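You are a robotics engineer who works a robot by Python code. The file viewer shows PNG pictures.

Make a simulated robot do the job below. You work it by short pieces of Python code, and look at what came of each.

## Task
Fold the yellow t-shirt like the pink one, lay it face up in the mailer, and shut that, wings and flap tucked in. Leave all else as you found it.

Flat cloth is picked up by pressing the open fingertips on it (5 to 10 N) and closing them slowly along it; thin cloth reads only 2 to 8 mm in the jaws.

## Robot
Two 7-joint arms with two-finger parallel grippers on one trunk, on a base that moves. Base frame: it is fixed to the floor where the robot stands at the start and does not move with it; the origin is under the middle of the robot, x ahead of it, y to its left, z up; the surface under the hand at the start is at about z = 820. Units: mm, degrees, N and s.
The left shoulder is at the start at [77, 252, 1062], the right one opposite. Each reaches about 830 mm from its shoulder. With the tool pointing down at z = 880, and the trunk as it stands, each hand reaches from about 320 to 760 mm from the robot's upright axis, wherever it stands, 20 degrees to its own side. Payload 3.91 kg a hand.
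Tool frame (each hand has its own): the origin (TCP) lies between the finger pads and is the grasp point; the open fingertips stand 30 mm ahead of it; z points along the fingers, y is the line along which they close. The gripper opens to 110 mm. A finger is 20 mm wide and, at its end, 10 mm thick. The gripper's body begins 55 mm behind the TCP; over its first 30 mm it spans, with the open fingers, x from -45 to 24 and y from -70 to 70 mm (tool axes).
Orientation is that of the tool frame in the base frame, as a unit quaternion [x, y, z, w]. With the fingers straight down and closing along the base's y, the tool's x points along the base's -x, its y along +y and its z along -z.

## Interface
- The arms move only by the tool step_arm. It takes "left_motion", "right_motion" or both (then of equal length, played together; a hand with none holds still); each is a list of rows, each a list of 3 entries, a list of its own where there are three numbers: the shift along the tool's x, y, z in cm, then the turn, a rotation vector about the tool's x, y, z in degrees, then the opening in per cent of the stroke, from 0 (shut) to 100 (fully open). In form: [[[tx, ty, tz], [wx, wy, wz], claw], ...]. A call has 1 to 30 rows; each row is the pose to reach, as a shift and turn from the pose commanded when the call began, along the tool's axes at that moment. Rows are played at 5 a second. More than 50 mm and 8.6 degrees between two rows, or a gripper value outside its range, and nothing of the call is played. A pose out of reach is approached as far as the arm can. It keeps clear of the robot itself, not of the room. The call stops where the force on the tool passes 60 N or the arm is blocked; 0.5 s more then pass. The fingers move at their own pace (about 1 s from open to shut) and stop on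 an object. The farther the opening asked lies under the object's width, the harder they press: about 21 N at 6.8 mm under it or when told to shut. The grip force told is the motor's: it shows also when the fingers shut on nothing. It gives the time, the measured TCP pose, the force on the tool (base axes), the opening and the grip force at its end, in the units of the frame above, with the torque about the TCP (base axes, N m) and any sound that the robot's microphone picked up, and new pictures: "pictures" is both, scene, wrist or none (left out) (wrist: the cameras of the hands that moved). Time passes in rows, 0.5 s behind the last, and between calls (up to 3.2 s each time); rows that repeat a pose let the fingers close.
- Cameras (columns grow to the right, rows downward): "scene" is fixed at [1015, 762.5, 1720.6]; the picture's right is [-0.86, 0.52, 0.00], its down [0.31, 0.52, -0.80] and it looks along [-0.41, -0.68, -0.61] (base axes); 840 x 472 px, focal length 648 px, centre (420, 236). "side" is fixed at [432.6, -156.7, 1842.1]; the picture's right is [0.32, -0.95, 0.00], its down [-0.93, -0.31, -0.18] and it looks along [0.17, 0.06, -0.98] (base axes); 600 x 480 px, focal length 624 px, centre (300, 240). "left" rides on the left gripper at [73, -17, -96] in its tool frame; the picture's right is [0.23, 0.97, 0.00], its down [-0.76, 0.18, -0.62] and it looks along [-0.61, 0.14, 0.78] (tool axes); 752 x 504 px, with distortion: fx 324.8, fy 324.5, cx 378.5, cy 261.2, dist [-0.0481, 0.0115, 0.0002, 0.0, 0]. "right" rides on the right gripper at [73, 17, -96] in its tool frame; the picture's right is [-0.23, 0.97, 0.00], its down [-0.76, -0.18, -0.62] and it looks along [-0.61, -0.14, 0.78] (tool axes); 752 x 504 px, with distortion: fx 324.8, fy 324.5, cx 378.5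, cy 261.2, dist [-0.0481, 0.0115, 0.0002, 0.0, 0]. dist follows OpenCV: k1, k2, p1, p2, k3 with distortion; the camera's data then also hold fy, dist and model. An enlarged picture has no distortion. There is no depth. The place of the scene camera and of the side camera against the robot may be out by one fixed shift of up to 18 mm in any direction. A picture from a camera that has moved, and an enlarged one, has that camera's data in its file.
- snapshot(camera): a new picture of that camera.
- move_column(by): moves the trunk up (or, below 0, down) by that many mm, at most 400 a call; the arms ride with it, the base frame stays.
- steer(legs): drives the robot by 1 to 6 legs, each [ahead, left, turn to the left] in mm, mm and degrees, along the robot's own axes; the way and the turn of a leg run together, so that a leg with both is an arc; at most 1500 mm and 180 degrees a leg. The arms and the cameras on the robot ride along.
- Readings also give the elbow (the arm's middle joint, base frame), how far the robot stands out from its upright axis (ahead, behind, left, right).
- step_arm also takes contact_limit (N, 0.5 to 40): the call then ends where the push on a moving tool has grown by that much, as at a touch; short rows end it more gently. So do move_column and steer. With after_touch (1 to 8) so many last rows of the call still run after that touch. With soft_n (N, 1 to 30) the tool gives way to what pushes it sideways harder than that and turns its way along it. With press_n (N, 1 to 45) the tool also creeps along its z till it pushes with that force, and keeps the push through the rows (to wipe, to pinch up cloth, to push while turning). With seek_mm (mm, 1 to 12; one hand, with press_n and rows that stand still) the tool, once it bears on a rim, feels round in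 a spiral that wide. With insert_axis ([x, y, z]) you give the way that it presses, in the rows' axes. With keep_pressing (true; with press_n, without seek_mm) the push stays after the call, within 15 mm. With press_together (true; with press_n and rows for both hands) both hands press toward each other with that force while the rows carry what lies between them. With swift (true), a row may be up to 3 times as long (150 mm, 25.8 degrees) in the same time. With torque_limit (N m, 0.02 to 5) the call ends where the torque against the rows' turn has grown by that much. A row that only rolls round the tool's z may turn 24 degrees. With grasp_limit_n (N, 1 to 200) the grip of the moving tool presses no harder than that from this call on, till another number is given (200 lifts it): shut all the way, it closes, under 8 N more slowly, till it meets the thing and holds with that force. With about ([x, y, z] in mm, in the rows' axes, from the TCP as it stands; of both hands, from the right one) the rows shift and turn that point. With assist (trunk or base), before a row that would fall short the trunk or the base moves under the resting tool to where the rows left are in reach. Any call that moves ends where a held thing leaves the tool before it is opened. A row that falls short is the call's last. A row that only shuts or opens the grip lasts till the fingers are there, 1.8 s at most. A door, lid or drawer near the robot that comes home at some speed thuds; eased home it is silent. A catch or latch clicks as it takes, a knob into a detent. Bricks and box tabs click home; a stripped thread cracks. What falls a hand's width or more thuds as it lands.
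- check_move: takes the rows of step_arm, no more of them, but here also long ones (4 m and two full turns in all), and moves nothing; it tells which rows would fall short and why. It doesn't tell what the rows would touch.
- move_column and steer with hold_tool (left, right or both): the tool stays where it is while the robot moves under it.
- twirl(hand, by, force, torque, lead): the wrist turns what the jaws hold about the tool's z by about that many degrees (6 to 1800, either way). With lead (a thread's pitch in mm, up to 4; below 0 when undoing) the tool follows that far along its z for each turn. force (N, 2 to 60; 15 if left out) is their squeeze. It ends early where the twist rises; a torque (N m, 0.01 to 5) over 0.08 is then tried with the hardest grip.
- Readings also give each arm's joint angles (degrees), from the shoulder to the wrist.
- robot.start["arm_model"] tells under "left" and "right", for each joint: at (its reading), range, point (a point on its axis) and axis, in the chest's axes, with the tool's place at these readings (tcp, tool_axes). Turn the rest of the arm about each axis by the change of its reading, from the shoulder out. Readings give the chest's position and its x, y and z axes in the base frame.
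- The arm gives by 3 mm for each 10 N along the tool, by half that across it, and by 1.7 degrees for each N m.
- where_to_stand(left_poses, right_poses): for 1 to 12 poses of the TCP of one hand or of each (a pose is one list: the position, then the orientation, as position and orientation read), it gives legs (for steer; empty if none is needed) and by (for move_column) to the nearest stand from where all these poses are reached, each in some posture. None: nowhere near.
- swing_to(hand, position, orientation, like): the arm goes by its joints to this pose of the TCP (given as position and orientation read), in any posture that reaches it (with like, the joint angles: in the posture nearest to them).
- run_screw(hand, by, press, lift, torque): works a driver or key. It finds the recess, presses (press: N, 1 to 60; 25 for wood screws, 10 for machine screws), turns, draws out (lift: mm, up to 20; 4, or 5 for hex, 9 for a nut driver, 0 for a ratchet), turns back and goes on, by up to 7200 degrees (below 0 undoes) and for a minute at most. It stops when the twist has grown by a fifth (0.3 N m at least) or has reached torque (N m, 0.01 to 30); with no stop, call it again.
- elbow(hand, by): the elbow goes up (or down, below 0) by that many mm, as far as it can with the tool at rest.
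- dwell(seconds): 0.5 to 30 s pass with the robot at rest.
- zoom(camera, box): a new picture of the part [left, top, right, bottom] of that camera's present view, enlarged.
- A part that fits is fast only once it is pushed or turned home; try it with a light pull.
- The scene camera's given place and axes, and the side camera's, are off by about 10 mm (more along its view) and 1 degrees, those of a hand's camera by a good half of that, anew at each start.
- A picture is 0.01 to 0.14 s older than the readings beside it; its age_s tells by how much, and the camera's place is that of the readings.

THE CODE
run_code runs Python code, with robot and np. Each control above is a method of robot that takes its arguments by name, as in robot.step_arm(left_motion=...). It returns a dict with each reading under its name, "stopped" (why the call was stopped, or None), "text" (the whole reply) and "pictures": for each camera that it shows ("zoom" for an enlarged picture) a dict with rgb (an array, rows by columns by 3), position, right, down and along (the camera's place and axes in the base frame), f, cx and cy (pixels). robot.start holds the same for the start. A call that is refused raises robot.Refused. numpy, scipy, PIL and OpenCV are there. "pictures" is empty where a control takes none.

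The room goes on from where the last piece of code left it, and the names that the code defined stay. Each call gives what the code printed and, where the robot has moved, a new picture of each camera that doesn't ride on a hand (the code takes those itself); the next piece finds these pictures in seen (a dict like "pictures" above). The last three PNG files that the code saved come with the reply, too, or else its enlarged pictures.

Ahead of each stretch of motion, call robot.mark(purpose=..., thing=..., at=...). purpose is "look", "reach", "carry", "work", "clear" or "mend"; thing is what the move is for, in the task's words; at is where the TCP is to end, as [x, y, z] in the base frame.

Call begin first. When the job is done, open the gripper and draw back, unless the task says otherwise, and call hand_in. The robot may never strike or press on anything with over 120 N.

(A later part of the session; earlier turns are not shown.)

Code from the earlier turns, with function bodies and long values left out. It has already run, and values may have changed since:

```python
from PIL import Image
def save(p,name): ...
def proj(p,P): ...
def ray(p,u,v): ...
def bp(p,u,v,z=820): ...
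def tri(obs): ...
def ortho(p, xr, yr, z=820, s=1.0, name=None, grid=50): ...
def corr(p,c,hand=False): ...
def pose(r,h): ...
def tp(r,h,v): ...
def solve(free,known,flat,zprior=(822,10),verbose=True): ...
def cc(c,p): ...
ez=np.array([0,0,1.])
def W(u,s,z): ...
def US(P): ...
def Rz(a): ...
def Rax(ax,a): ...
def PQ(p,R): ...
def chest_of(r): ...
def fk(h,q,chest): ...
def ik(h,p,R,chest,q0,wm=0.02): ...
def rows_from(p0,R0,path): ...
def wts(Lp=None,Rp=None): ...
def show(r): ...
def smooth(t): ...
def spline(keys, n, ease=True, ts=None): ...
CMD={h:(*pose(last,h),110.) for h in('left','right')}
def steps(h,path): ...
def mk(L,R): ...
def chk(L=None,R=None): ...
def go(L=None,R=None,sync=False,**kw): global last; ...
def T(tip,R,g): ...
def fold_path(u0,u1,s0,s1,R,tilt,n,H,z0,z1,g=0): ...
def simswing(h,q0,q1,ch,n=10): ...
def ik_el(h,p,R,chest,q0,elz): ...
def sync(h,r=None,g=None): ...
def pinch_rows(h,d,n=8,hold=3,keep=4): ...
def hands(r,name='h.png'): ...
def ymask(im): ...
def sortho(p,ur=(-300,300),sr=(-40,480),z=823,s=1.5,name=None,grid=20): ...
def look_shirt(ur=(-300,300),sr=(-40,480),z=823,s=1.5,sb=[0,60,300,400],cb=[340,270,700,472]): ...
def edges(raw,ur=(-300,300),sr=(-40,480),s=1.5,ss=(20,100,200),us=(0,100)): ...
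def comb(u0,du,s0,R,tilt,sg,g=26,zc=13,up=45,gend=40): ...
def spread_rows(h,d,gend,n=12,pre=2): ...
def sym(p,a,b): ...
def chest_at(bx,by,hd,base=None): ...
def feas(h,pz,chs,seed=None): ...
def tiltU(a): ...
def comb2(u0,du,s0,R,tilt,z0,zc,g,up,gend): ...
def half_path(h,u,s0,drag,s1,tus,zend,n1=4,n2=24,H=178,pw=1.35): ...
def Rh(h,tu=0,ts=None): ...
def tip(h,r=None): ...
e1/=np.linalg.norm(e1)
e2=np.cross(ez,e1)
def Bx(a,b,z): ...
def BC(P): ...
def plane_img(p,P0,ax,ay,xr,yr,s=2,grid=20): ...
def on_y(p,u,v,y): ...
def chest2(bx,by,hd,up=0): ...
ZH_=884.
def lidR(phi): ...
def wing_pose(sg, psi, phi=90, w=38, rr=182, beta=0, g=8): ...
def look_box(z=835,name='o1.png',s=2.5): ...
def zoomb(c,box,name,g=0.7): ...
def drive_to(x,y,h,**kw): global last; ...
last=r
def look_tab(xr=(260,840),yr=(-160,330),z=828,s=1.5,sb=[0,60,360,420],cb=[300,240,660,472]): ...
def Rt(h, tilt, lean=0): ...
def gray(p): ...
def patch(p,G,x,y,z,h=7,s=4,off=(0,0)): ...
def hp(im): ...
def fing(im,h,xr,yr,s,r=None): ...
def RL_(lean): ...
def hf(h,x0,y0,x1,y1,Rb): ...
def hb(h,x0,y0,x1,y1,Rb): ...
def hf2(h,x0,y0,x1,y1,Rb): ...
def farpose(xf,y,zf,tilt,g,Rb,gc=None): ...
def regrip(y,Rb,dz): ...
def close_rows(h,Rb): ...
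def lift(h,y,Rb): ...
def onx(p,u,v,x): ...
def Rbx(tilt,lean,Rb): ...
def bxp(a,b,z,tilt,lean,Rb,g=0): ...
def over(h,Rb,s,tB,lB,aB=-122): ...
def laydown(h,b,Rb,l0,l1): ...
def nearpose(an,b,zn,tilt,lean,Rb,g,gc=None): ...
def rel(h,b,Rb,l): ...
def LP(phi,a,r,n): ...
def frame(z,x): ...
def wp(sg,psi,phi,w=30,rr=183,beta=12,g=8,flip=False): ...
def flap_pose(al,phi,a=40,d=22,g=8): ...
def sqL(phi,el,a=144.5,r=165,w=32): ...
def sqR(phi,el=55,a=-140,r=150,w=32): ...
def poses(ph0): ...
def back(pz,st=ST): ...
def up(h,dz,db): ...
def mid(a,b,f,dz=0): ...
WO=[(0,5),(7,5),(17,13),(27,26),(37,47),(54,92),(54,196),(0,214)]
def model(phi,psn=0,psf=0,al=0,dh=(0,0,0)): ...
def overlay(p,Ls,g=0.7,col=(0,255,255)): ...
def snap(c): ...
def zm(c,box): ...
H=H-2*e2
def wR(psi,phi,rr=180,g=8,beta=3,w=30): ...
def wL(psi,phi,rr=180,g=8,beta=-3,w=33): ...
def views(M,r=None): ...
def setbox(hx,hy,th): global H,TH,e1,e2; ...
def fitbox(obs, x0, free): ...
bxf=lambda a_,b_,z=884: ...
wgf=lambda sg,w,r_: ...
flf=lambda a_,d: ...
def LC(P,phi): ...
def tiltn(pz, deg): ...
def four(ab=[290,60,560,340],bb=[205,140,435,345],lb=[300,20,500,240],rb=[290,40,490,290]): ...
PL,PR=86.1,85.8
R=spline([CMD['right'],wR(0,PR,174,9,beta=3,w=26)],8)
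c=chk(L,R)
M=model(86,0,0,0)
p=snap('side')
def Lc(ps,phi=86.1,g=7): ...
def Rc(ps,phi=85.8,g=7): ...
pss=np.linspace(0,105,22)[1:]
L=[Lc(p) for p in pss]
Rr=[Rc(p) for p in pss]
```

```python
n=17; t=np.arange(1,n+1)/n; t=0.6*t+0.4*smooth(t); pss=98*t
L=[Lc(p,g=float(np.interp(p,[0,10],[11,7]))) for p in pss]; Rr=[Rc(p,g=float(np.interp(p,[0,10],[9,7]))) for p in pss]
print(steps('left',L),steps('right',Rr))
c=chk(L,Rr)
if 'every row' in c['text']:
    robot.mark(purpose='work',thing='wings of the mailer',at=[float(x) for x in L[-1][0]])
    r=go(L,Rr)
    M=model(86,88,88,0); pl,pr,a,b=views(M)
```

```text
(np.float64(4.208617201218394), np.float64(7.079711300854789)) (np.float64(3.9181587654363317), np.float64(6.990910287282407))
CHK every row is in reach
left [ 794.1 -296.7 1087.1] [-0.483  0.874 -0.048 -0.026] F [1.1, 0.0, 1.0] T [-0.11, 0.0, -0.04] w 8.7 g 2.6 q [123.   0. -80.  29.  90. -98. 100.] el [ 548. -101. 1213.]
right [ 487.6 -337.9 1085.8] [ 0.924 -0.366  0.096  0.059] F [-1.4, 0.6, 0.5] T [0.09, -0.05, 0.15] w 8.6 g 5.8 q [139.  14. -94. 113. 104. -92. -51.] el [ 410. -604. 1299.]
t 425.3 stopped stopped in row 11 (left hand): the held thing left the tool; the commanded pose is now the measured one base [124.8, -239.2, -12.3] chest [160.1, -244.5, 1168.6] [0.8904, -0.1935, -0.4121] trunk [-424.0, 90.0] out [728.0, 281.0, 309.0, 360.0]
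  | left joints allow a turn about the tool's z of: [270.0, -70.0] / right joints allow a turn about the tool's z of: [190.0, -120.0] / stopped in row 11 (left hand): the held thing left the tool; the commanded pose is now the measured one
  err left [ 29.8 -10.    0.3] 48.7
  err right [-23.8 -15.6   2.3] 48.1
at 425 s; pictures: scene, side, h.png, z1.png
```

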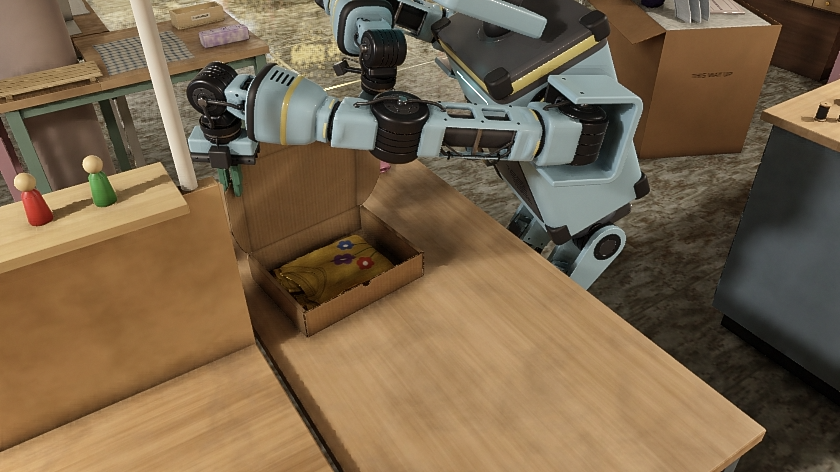

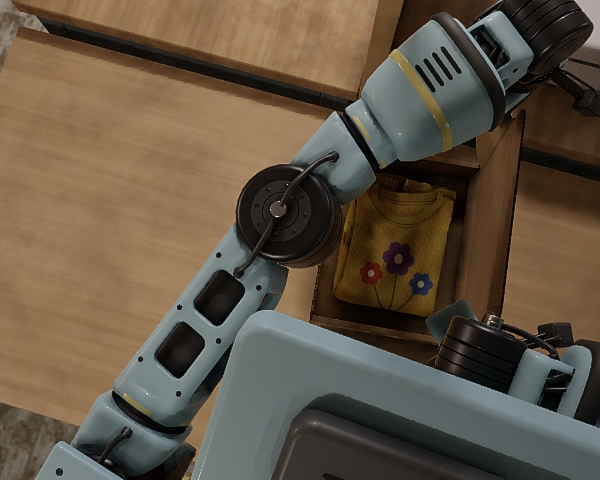

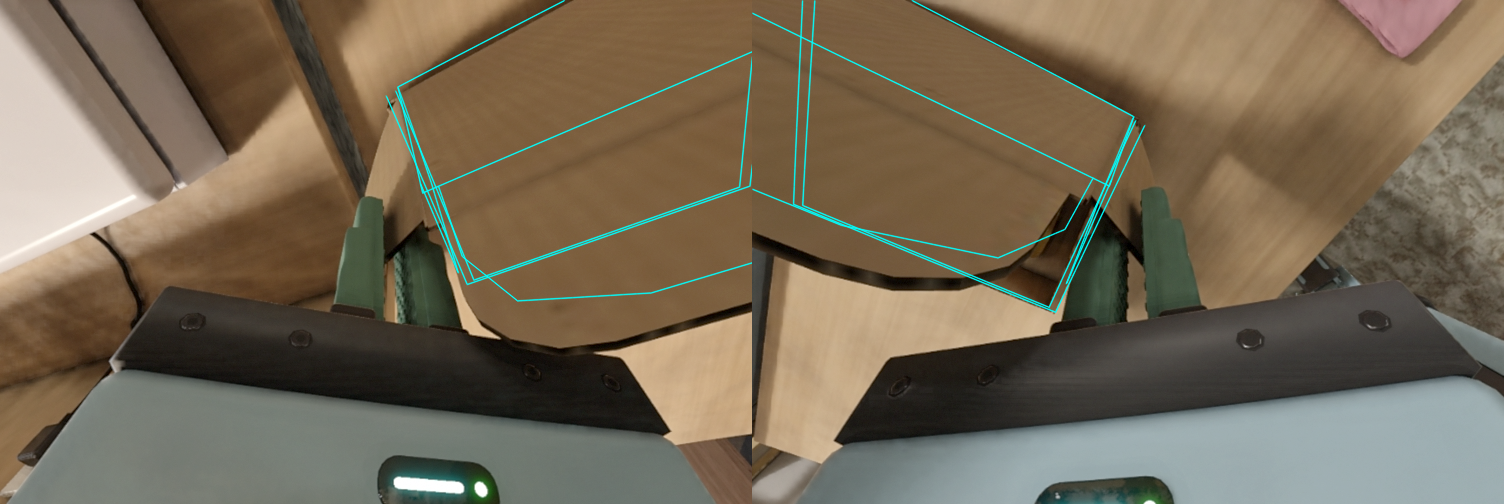

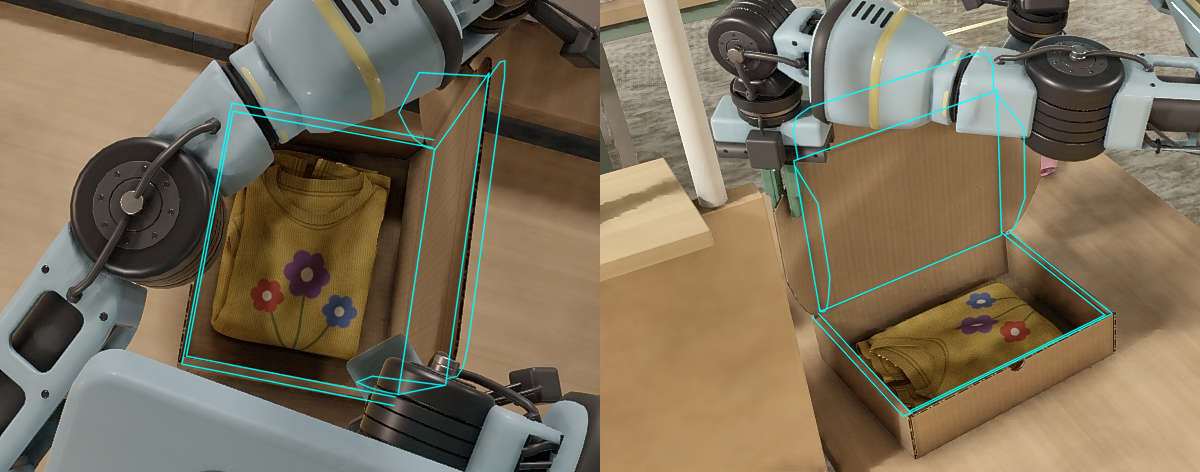

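```python
a,b,zl,zr=four(lb=[300,60,540,300],rb=[270,80,510,320])
for h in('left','right'):
    tip=tp(last,h,[0,0,30]); print(h,LC(tip,86).round(1))
```

```text
left [155.3 175.5  25.2]
right [-150.3  174.4   19.9]
at 425 s; pictures: z1.png, z2.png, h.png
```

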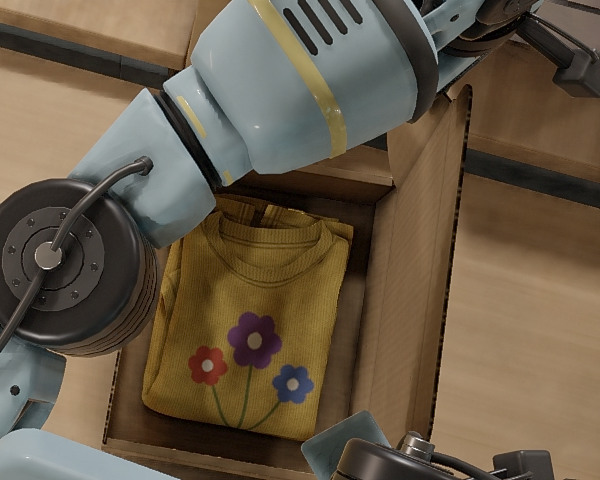

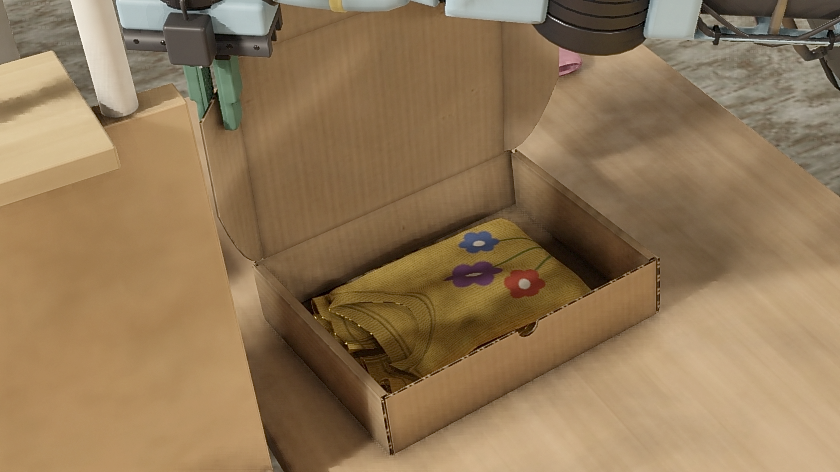

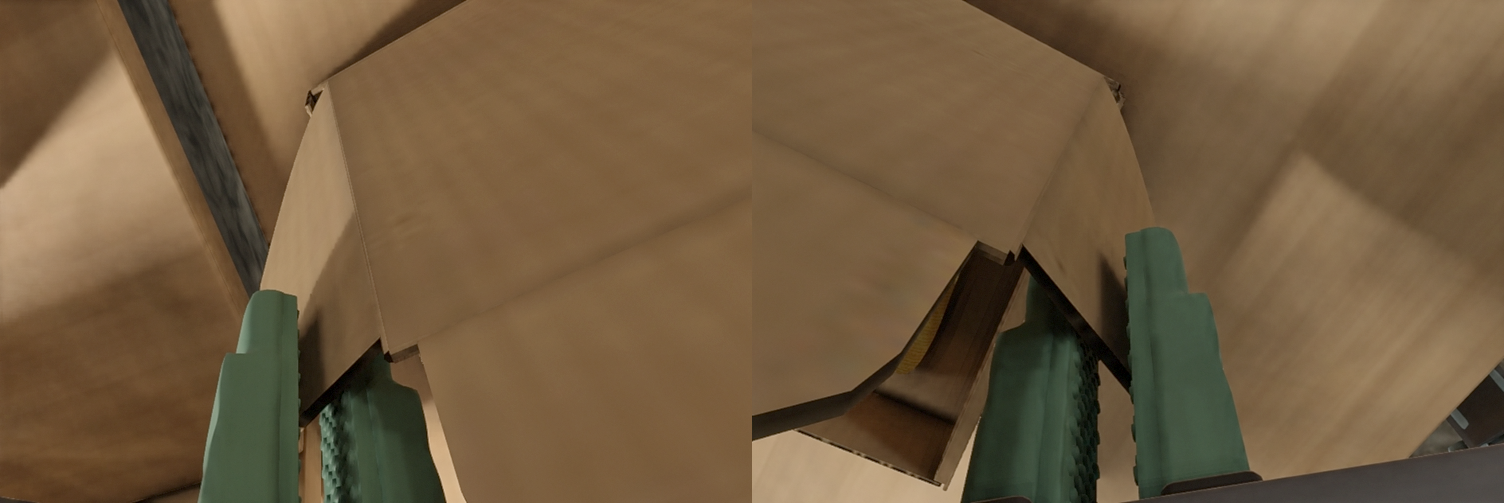

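```python
obs=[(zl,382,341,wgf(1,0,214)),(zr,270,248,wgf(-1,0,214)),(b,202,121,wgf(1,54,196)),(b,385,395,bxf(145,225)),(b,658,257,bxf(-145,225)),(b,258,262,bxf(136,2)),(b,513,151,bxf(-136,2)),(zl,322,86,bxf(136,0)),(zr,358,80,bxf(-136,0))]
P=fitbox(obs,[H[0],H[1],TH,84,25,25,0],['hx','hy','th','phi','psf'])
def wing_ang(p,u,v,sg,phi):
    d=ray(p,u,v)
    def f(s):
        q=LC(p['position']+s*d,phi); w=np.hypot(sg*q[0]-133,q[2]); return q[1]-(214-w/3)
    from scipy.optimize import brentq
    s=brentq(f,30,220); q=LC(p['position']+s*d,phi); return np.degrees(np.arctan2(q[2],sg*q[0]-133)),np.hypot(sg*q[0]-133,q[2])
print(wing_ang(zl,305,418,1,P['phi']),wing_ang(zr,376,385,-1,P['phi']))
for h,sg in(('left',1),('right',-1)):
    p,Rm=pose(last,h); tip=tp(last,h,[0,0,30]); q=LC(tip,P['phi']); x=LC(tip-Rm.apply([10,0,0]),P['phi'])-q
    print(h,q.round(1),'pos ang',np.degrees(np.arctan2(q[2],sg*q[0]-133)).round(1),'hand ang',np.degrees(np.arctan2(x[2],sg*x[0])).round(1))
M=model(P['phi'],25,P['psf'],0)
Image.fromarray(np.hstack([overlay(zl,M),overlay(zr,M)])).save('h.png'); Image.fromarray(overlay(b,M)).save('z2.png')
```

```text
{'hx': 645.5, 'hy': -352.9, 'th': 8.6, 'phi': 84.2, 'psn': 25.0, 'psf': 30.9, 'al': 0.0} [2.7 1.8 2.  3.6 0.4 3.9 5.5 1.9 0.8]
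(np.float64(32.20431664645471), np.float64(28.28344587496793)) (np.float64(39.47920827070694), np.float64(33.69474276906811))
left [154.9 175.4  12.3] pos ang 29.4 hand ang 49.3
right [-150.7  175.    15. ] pos ang 40.4 hand ang 52.3
at 425 s; pictures: h.png, z2.png
```

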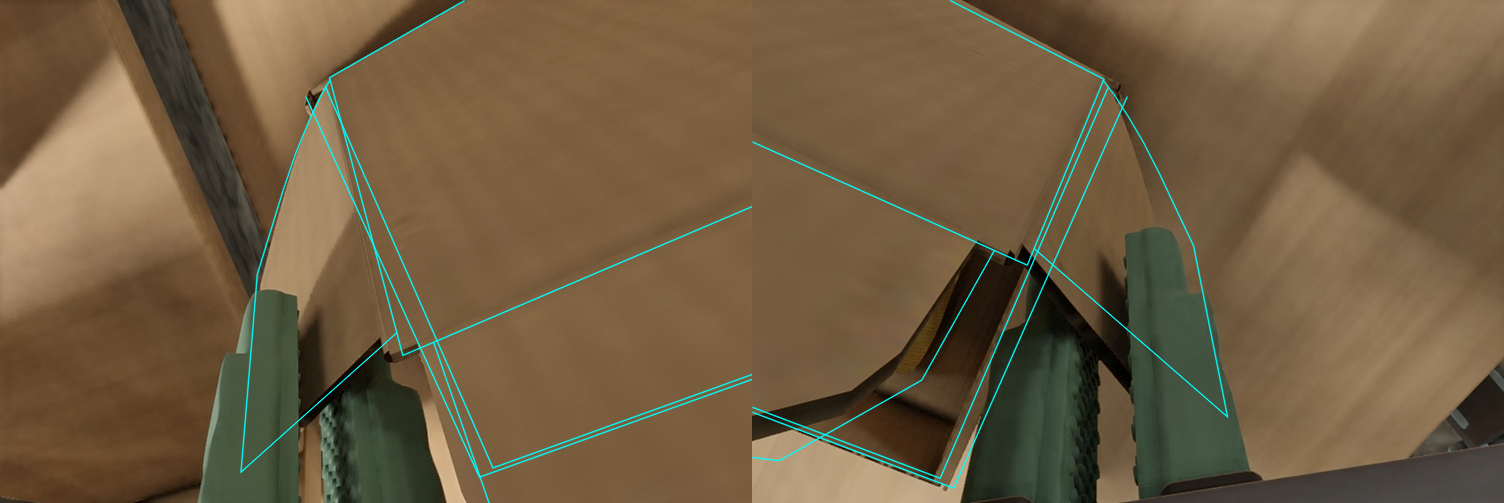

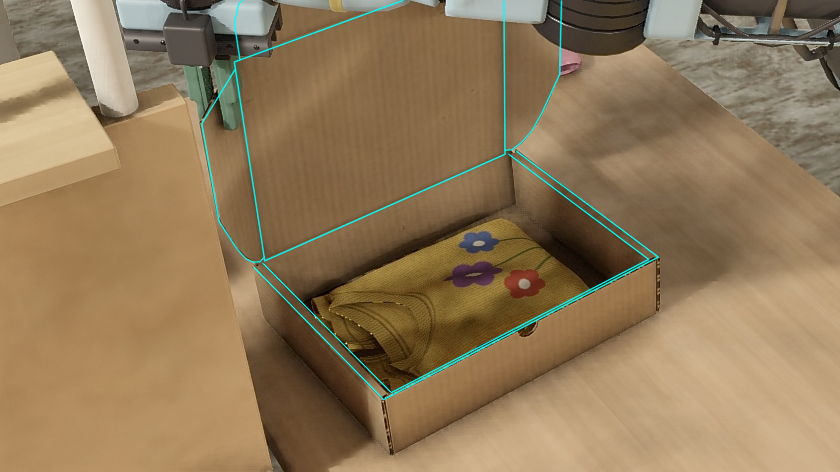

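```python
def wq(sg,psi,lag,phi,w,rr,beta,g,a0=134.0):
    p,Rm,_=wp(sg,psi+lag,phi,w=w,rr=rr,beta=beta,g=g,flip=True)
    tip=LP(phi,sg*(a0+w*np.cos(np.radians(psi))),rr,w*np.sin(np.radians(psi)))
    return T(tip,Rm,g)
ph=84.2
kL=[CMD['left']]+[wq(1,ps,17,ph,w,175,be,6) for ps,w,be in((45,26,6),(60,27,12),(75,28,17),(88,29,20))]
kR=[CMD['right']]+[wq(-1,ps,14,ph,w,175,be,6) for ps,w,be in((51,24,13),(63,26,16),(76,28,18),(88,29,20))]
L=spline(kL,11,ts=[0,1,2,3,3.9]); Rr=spline(kR,11,ts=[0,1,2,3,3.9])
print(steps('left',L),steps('right',Rr))
c=chk(L,Rr)
if 'every row' in c['text']:
    robot.mark(purpose='work',thing='wings of the mailer',at=[float(x) for x in L[-1][0]])
    r=go(L,Rr)
    M=model(ph,88,88,0); pl,pr,a,b=views(M)
```

```text
(np.float64(4.534357955552434), np.float64(7.07690625224601)) (np.float64(3.801556973586062), np.float64(5.7036091802139985))
CHK every row is in reach
left [ 790.8 -293.7 1086.1] [-0.528  0.846 -0.062 -0.045] F [-1.7, -1.9, 1.0] T [0.02, -0.07, -0.17] w 5.3 g 9.9 q [121.   4. -78.  35.  91. -97. 108.] el [ 554.  -82. 1208.]
right [ 488.9 -336.  1082.4] [ 0.898 -0.419  0.111  0.072] F [0.6, 0.5, 0.1] T [0.07, -0.11, 0.19] w 9.0 g 8.1 q [140.  11. -95. 112. 104. -94. -44.] el [ 410. -593. 1302.]
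t 426.5 stopped stopped in row 4 (left hand): the held thing left the tool; the commanded pose is now the measured one base [124.8, -239.2, -12.3] chest [162.5, -246.1, 1170.0] [0.8904, -0.1931, -0.4122] trunk [-423.0, 91.0] out [724.0, 281.0, 317.0, 350.0]
  | left joints allow a turn about the tool's z of: [280.0, -60.0] / right joints allow a turn about the tool's z of: [180.0, -130.0] / stopped in row 4 (left hand): the held thing left the tool; the commanded pose is now the measured one
  err left [ 23.3 -19.3   3.9] 52.2
  err right [-16.3 -21.8   0.2] 44.3
at 427 s; pictures: scene, side, h.png, z1.png
```

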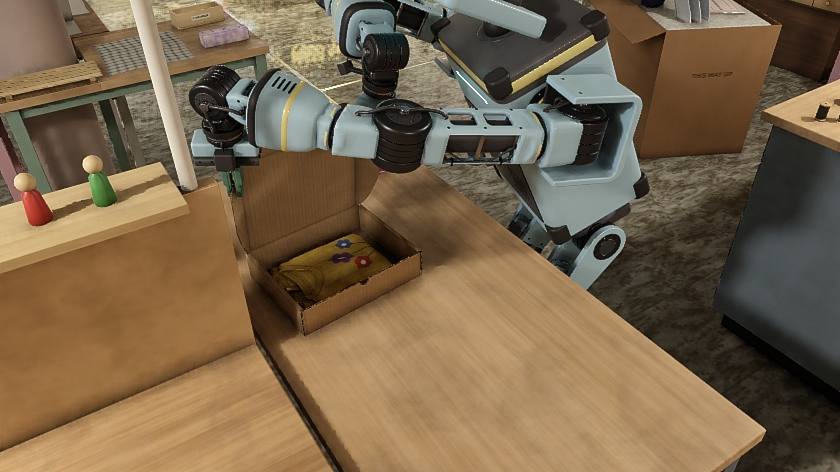

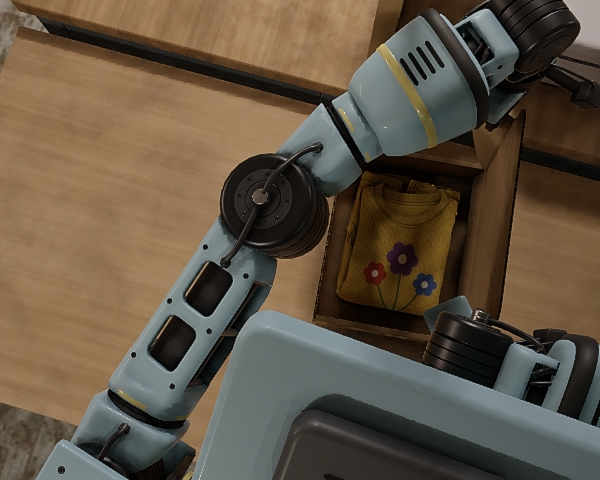

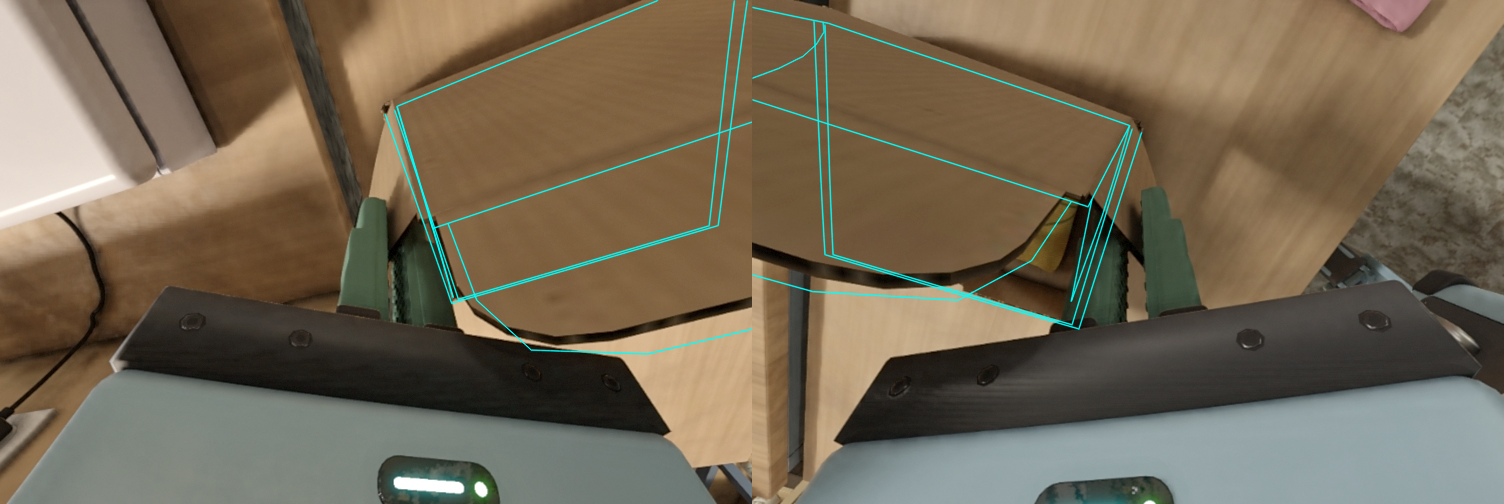

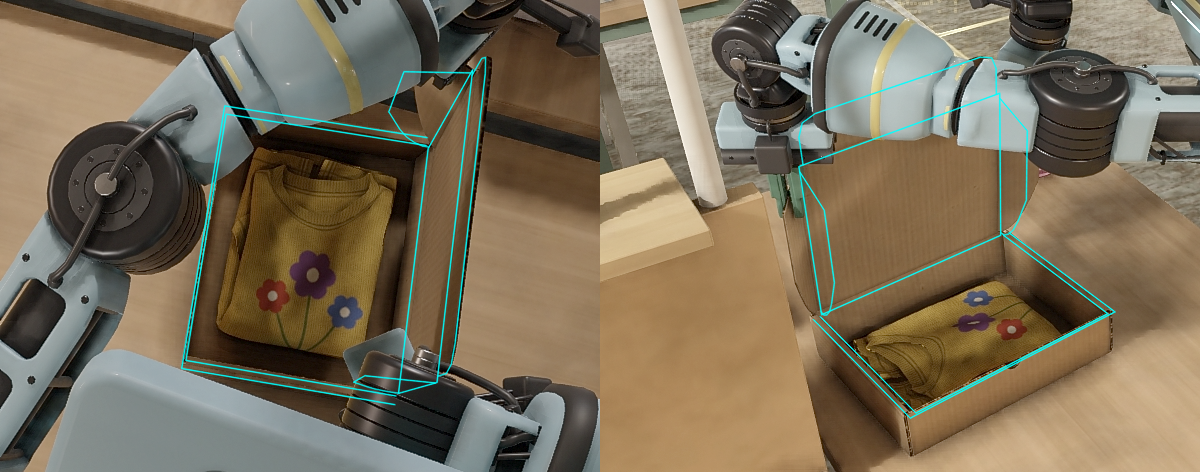

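```python
a,b,zl,zr=four(lb=[300,60,540,300],rb=[270,80,510,320])
print(CMD['left'][2],CMD['right'][2])
```

```text
6.0 6.0
at 427 s; pictures: z1.png, z2.png, h.png
```

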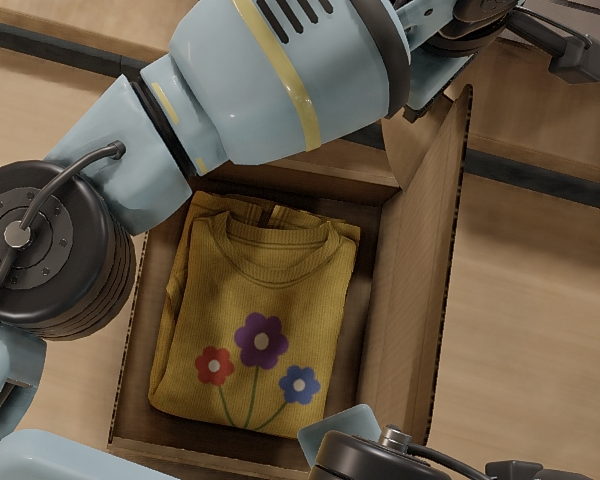

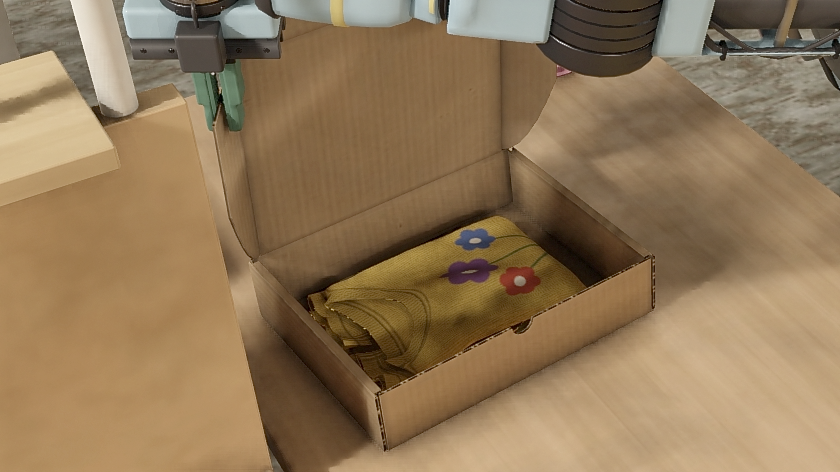

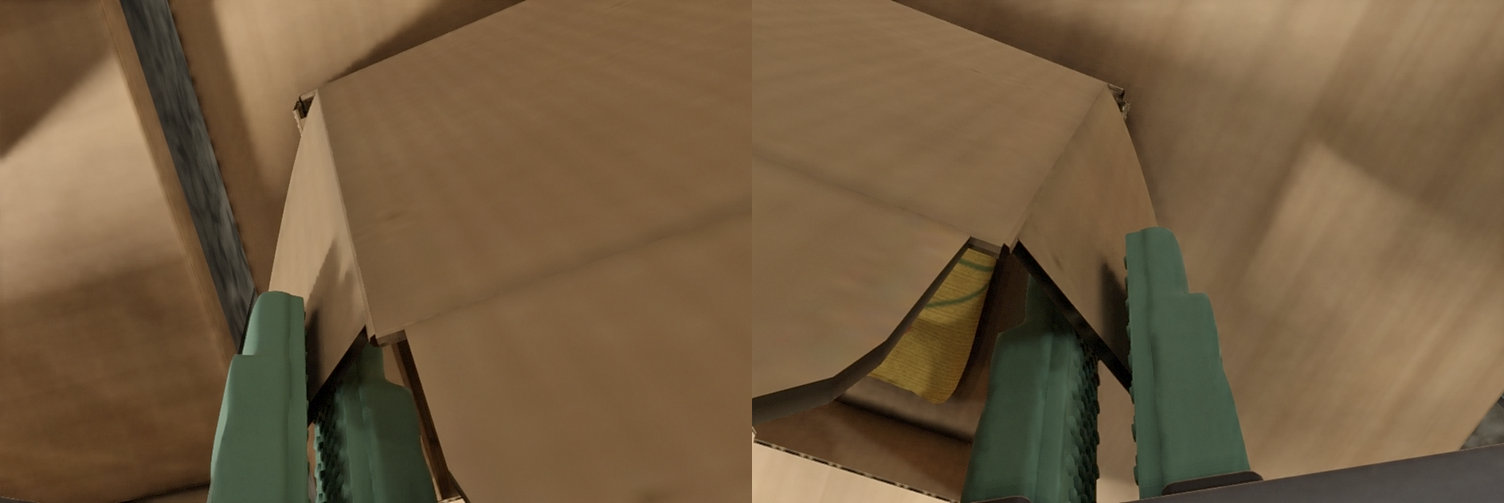

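```python
obs=[(zl,366,327,wgf(1,0,214)),(zr,264,243,wgf(-1,0,214)),(b,215,128,wgf(1,54,196)),(b,379,392,bxf(145,225)),(b,653,254,bxf(-145,225)),(zl,315,90,bxf(134,0)),(zr,358,84,bxf(-134,0))]
P=fitbox(obs,[H[0],H[1],TH,84,25,45,0],['hx','hy','th','phi','psf']); ph=P['phi']
print(wing_ang(zl,311,407,1,ph),wing_ang(zr,376,385,-1,ph))
for h,sg in(('left',1),('right',-1)):
    p,Rm=pose(last,h); tip=tp(last,h,[0,0,30]); q=LC(tip,ph); x=LC(tip-Rm.apply([10,0,0]),ph)-q; z=LC(tip+Rm.apply([0,0,10]),ph)-q
    print(h,q.round(1),'pos ang',np.degrees(np.arctan2(q[2],sg*q[0]-134)).round(1),'w',np.hypot(q[2],sg*q[0]-134).round(1),'hand ang',np.degrees(np.arctan2(x[2],sg*x[0])).round(1),'z',z.round(2))
```

```text
{'hx': 647.5, 'hy': -359.3, 'th': 8.7, 'phi': 82.8, 'psn': 25.0, 'psf': 45.0, 'al': 0.0} [2.8 0.8 0.6 2.7 0.7 0.8 1.9]
(np.float64(41.14471434466943), np.float64(24.081961966292482)) (np.float64(44.54377588671324), np.float64(35.54648584781082))
left [150.6 175.9  16.9] pos ang 45.5 w 23.6 hand ang 55.4 z [-0.34 -9.99 -0.24]
right [-150.1  173.1   18.2] pos ang 48.5 w 24.3 hand ang 59.2 z [ 1.04 -9.88 -1.19]
at 427 s; pictures: none, as the robot has not moved
```

```python
kL=[CMD['left']]+[wq(1,ps,11,ph,w,176,be,6) for ps,w,be in((60,24.5,7),(74,25.5,12),(88,26.5,16))]
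kR=[CMD['right']]+[wq(-1,ps,13,ph,w,173.5,be,6) for ps,w,be in((62,25,12.5),(75,26,15.5),(88,27,18))]
L=spline(kL,9,ts=[0,1,2,3]); Rr=spline(kR,9,ts=[0,1,2,3])
print(steps('left',L),steps('right',Rr))
c=chk(L,Rr)
if 'every row' in c['text']:
    robot.mark(purpose='work',thing='wings of the mailer',at=[float(x) for x in L[-1][0]])
    r=go(L,Rr)
    M=model(ph,88,88,0); pl,pr,a,b=views(M)
```

```text
(np.float64(3.5697494762016753), np.float64(6.177159968171026)) (np.float64(3.3234468654105647), np.float64(6.064871914775377))
CHK every row is in reach
left [ 769.  -277.4 1082.8] [ 0.793 -0.574  0.153  0.132] F [-2.1, -0.6, 0.8] T [0.09, 0.2, -0.26] w 7.5 g 7.8 q [115.  22. -73.  67.  91. -84. 166.] el [ 566.   26. 1173.]
right [ 507.3 -316.  1081.3] [-0.674  0.706 -0.163 -0.146] F [3.2, 0.6, -0.7] T [0.21, -0.13, 0.27] w 8.9 g 7.3 q [ 143.   -1. -102.   97.  112. -100.   -8.] el [ 420. -524. 1313.]
t 428.8 stopped None base [124.8, -239.1, -12.3] chest [161.3, -243.7, 1169.6] [0.8908, -0.1938, -0.411] trunk [-423.0, 91.0] out [696.0, 281.0, 427.0, 310.0]
  | left joints allow a turn about the tool's z of: [330.0, 0.0] / right joints allow a turn about the tool's z of: [80.0, -160.0]
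  err left [-1.5  2.4 -0.1] 0.9
  err right [0.7 3.  1.4] 0.6
at 429 s; pictures: scene, side, h.png, z1.png
```

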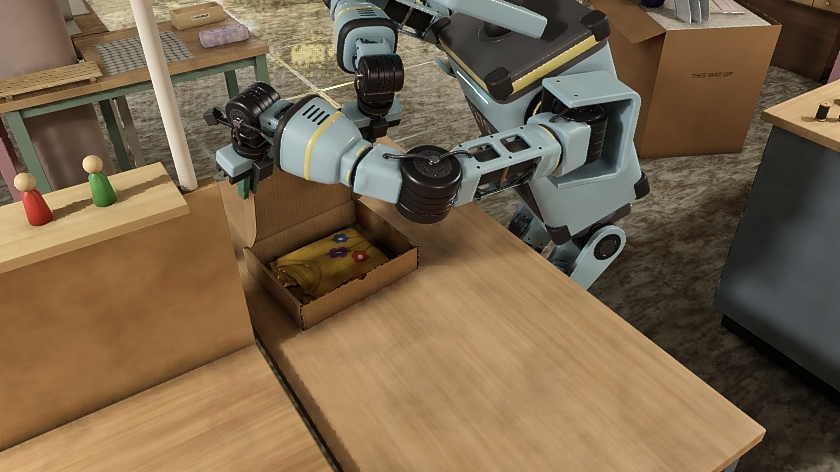

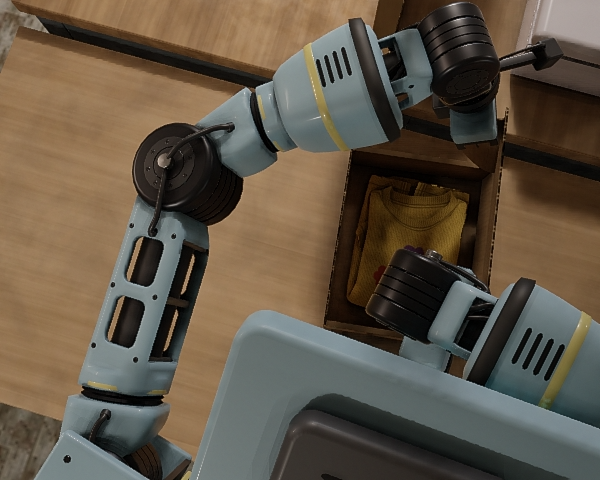

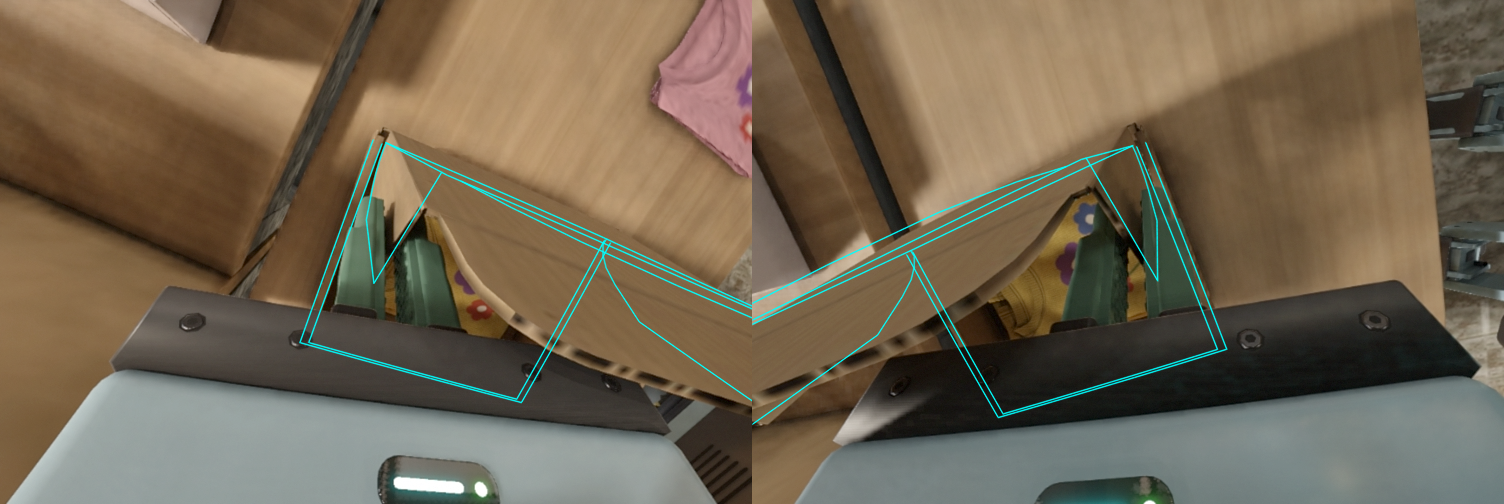

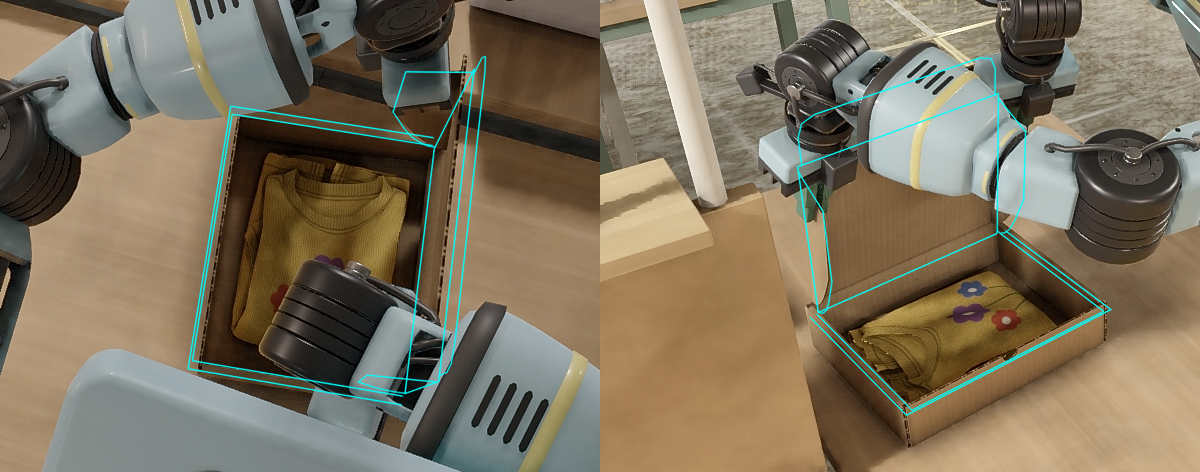

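```python
a,b,zl,zr=four(lb=[300,100,520,320],rb=[270,100,490,320])
```

```text
at 429 s; pictures: z1.png, z2.png, h.png
```

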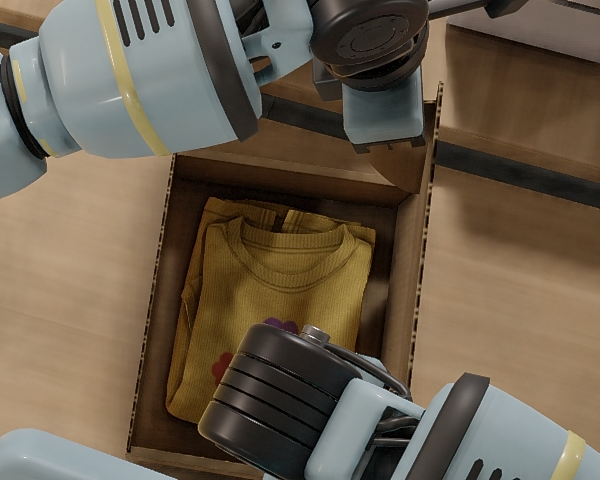

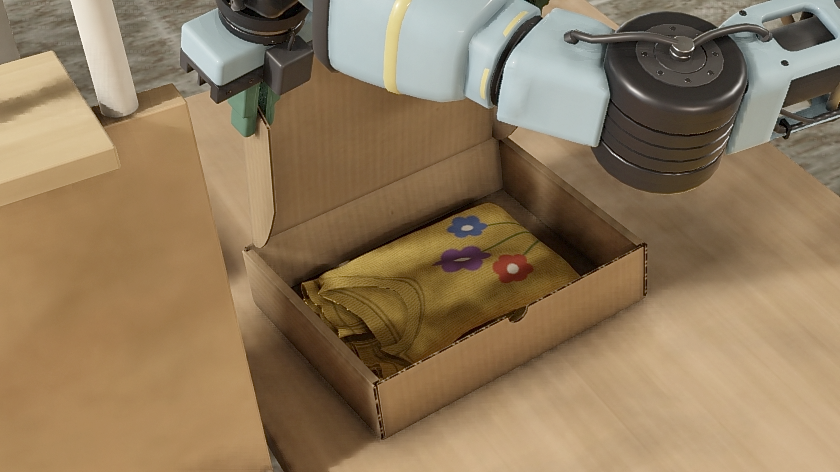

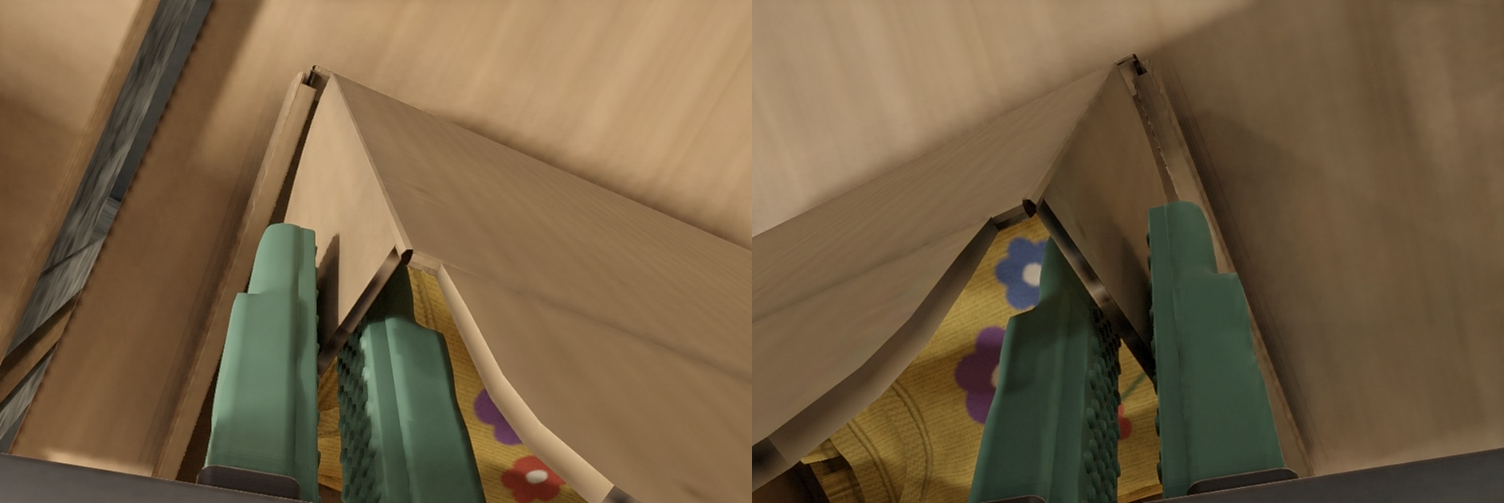

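```python
obs=[(zl,399,252,wgf(1,0,214)),(zr,290,205,wgf(-1,0,214)),(b,268,126,wgf(1,54,196)),(b,376,381,bxf(145,225)),(b,645,244,bxf(-145,225)),(zl,330,74,bxf(134,0)),(zr,366,67,bxf(-134,0)),(a,129,451,bxf(-145,225)),(b,245,249,bxf(146,0))]
P=fitbox(obs,[H[0],H[1],TH,76,85,85,0],['hx','hy','th','phi','psf']); ph=P['phi']
print(wing_ang(zl,325,357,1,ph),wing_ang(zr,397,365,-1,ph))
for h,sg in(('left',1),('right',-1)):
    p,Rm=pose(last,h); tip=tp(last,h,[0,0,30]); q=LC(tip,ph); x=LC(tip-Rm.apply([10,0,0]),ph)-q; z=LC(tip+Rm.apply([0,0,10]),ph)-q
    print(h,q.round(1),'pos ang',np.degrees(np.arctan2(q[2],sg*q[0]-134)).round(1),'w',np.hypot(q[2],sg*q[0]-134).round(1),'hand ang',np.degrees(np.arctan2(x[2],sg*x[0])).round(1),'z',z.round(2))
M=model(ph,85,P['psf'],0)
Image.fromarray(np.hstack([overlay(zl,M),overlay(zr,M)])).save('h.png'); Image.fromarray(overlay(b,M)).save('z2.png')
```

```text
{'hx': 648.1, 'hy': -372.6, 'th': 8.9, 'phi': 76.9, 'psn': 85.0, 'psf': 85.9, 'al': 0.0} [5.3 4.  7.  5.  1.4 1.5 2.  4.5 6.8]
(np.float64(84.88222503754648), np.float64(31.33749365358264)) (np.float64(93.50826858567618), np.float64(36.215098995730415))
left [135.  181.2  23.1] pos ang 87.4 w 23.2 hand ang 99.1 z [ 0.31 -9.84 -1.76]
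right [-132.   180.4   24.6] pos ang 94.7 w 24.7 hand ang 101.1 z [-0.52 -9.77 -2.08]
at 429 s; pictures: h.png, z2.png
```

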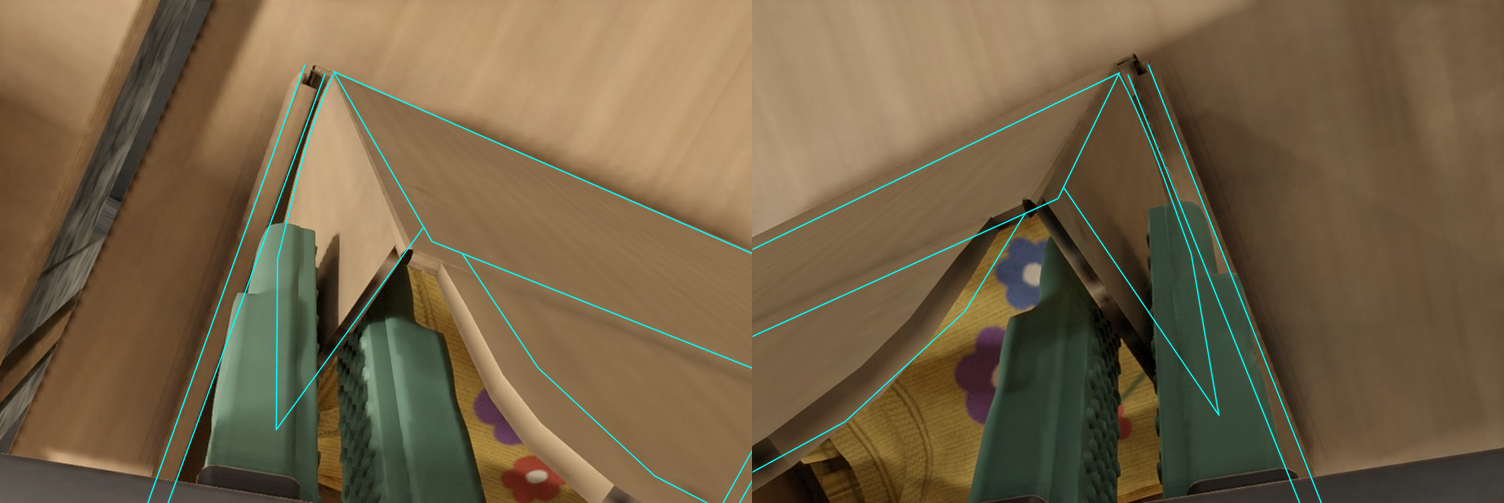

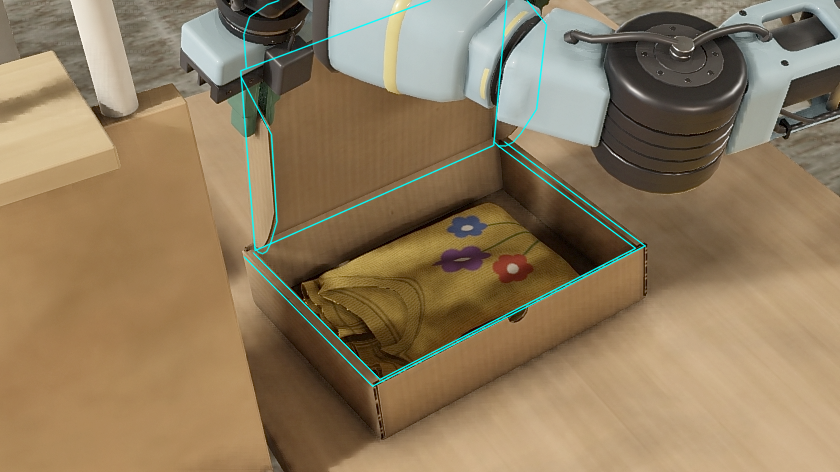

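```python
def Rsq(tilt=20,lean=0):   # right hand: closing axis along e1, camera behind, tilted outward
    z=np.sin(np.radians(tilt))*e1-np.cos(np.radians(tilt))*ez
    return Rax(e1,-lean)*frame(z,-e2)
def Lor(el,yaw=0):  # left hand pointing toward -e2 and down by el, wrist swung outward by yaw
    z=-(np.cos(np.radians(el))*e2+np.sin(np.radians(el))*ez); z=np.cos(np.radians(yaw))*z-np.sin(np.radians(yaw))*e1
    return frame(z,-e1)
def fk_flap(al,phi,lag,a=10,d=24,g=7):
    f=lidR(phi).apply(np.cos(np.radians(al))*ez+np.sin(np.radians(al))*e2)
    return T(LP(phi,a,221,0)+d*f,Lor(phi-al-lag),g)
p0,R0,_=CMD['left']; tip0=p0+R0.apply([0,0,30]); up=lidR(ph).apply(ez)
R1=Rax(up,4)*R0; k1=T(tip0-1.5*e1,R1,6)
k2=T(tip0+3*e1+4*up,R0,44)
k3=T(tip0-5*e1+50*up+5*e2,Rax(up,-25)*R0,44)
k4=T(Bx(70,10,1180),Rax(ez,35)*Lor(80),36)
k5=T(Bx(10,-30,1188),Lor(85),32)
p0r,R0r,_=CMD['right']; tr0=p0r+R0r.apply([0,0,30])
r1=CMD['right']; r2=T(tr0-3*e1+4*up,R0r,44); r3=T(tr0-12*e1+38*up+8*e2,Rsq(6,14),40); r4=T(Bx(-178,45,1085),Rsq(14,6),12); r5=T(Bx(-184,20,1055),Rsq(20,0),0)
ts=[0,1.5,4.5,9,15,20]
L=spline([CMD['left'],k1,k2,k3,k4,k5],22,ease=False,ts=ts); Rr=spline([CMD['right'],r1,r2,r3,r4,r5],22,ease=False,ts=ts)
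print(steps('left',L),steps('right',Rr)); print([round(x[2],1) for x in L]); chk(L,Rr)
# later poses
L2=[k2,k3,k4,k5,fk_flap(0,97,10),fk_flap(22,85,10),fk_flap(55,85,10),fk_flap(90,85,10),T(Bx(60,120,1100),Lor(10),0),T(Bx(175,100,1080),Lor(45,10),0)]+[T(LP(p_,144.5,165,35),Lor(50,10),0) for p_ in(97,80,60,40,18)]+[T(Bx(100,280,960),Lor(40),0),T(Bx(0,260,915),Lor(30),0),T(Bx(0,215,890),Lor(40),0)]
R2=[r2,r3,r4,r5,r5,r5,r5,r5,r5,r5]+[T(LP(p_,-144.5,165,35),Rsq(20),0) for p_ in(97,80,60,40,18)]+[T(Bx(-150,0,980),Rsq(10),60),T(Bx(0,-20,930),Rsq(0),110),T(Bx(0,-13,845),Rsq(0),110)]
chk(L2,R2)
```

```text
(np.float64(23.863691087005773), np.float64(6.518623560163957)) (np.float64(10.758490976370657), np.float64(3.5802898030666834))
[6.0, 10.0, 21.5, 33.1, 44.0, 44.0, 44.0, 44.0, 44.0, 43.9, 42.7, 41.5, 40.2, 39.0, 37.8, 36.6, 35.6, 34.9, 34.2, 33.5, 32.7, 32.0]
CHK every row is in reach
CHK every row is in reach
at 429 s; pictures: scene, side
```

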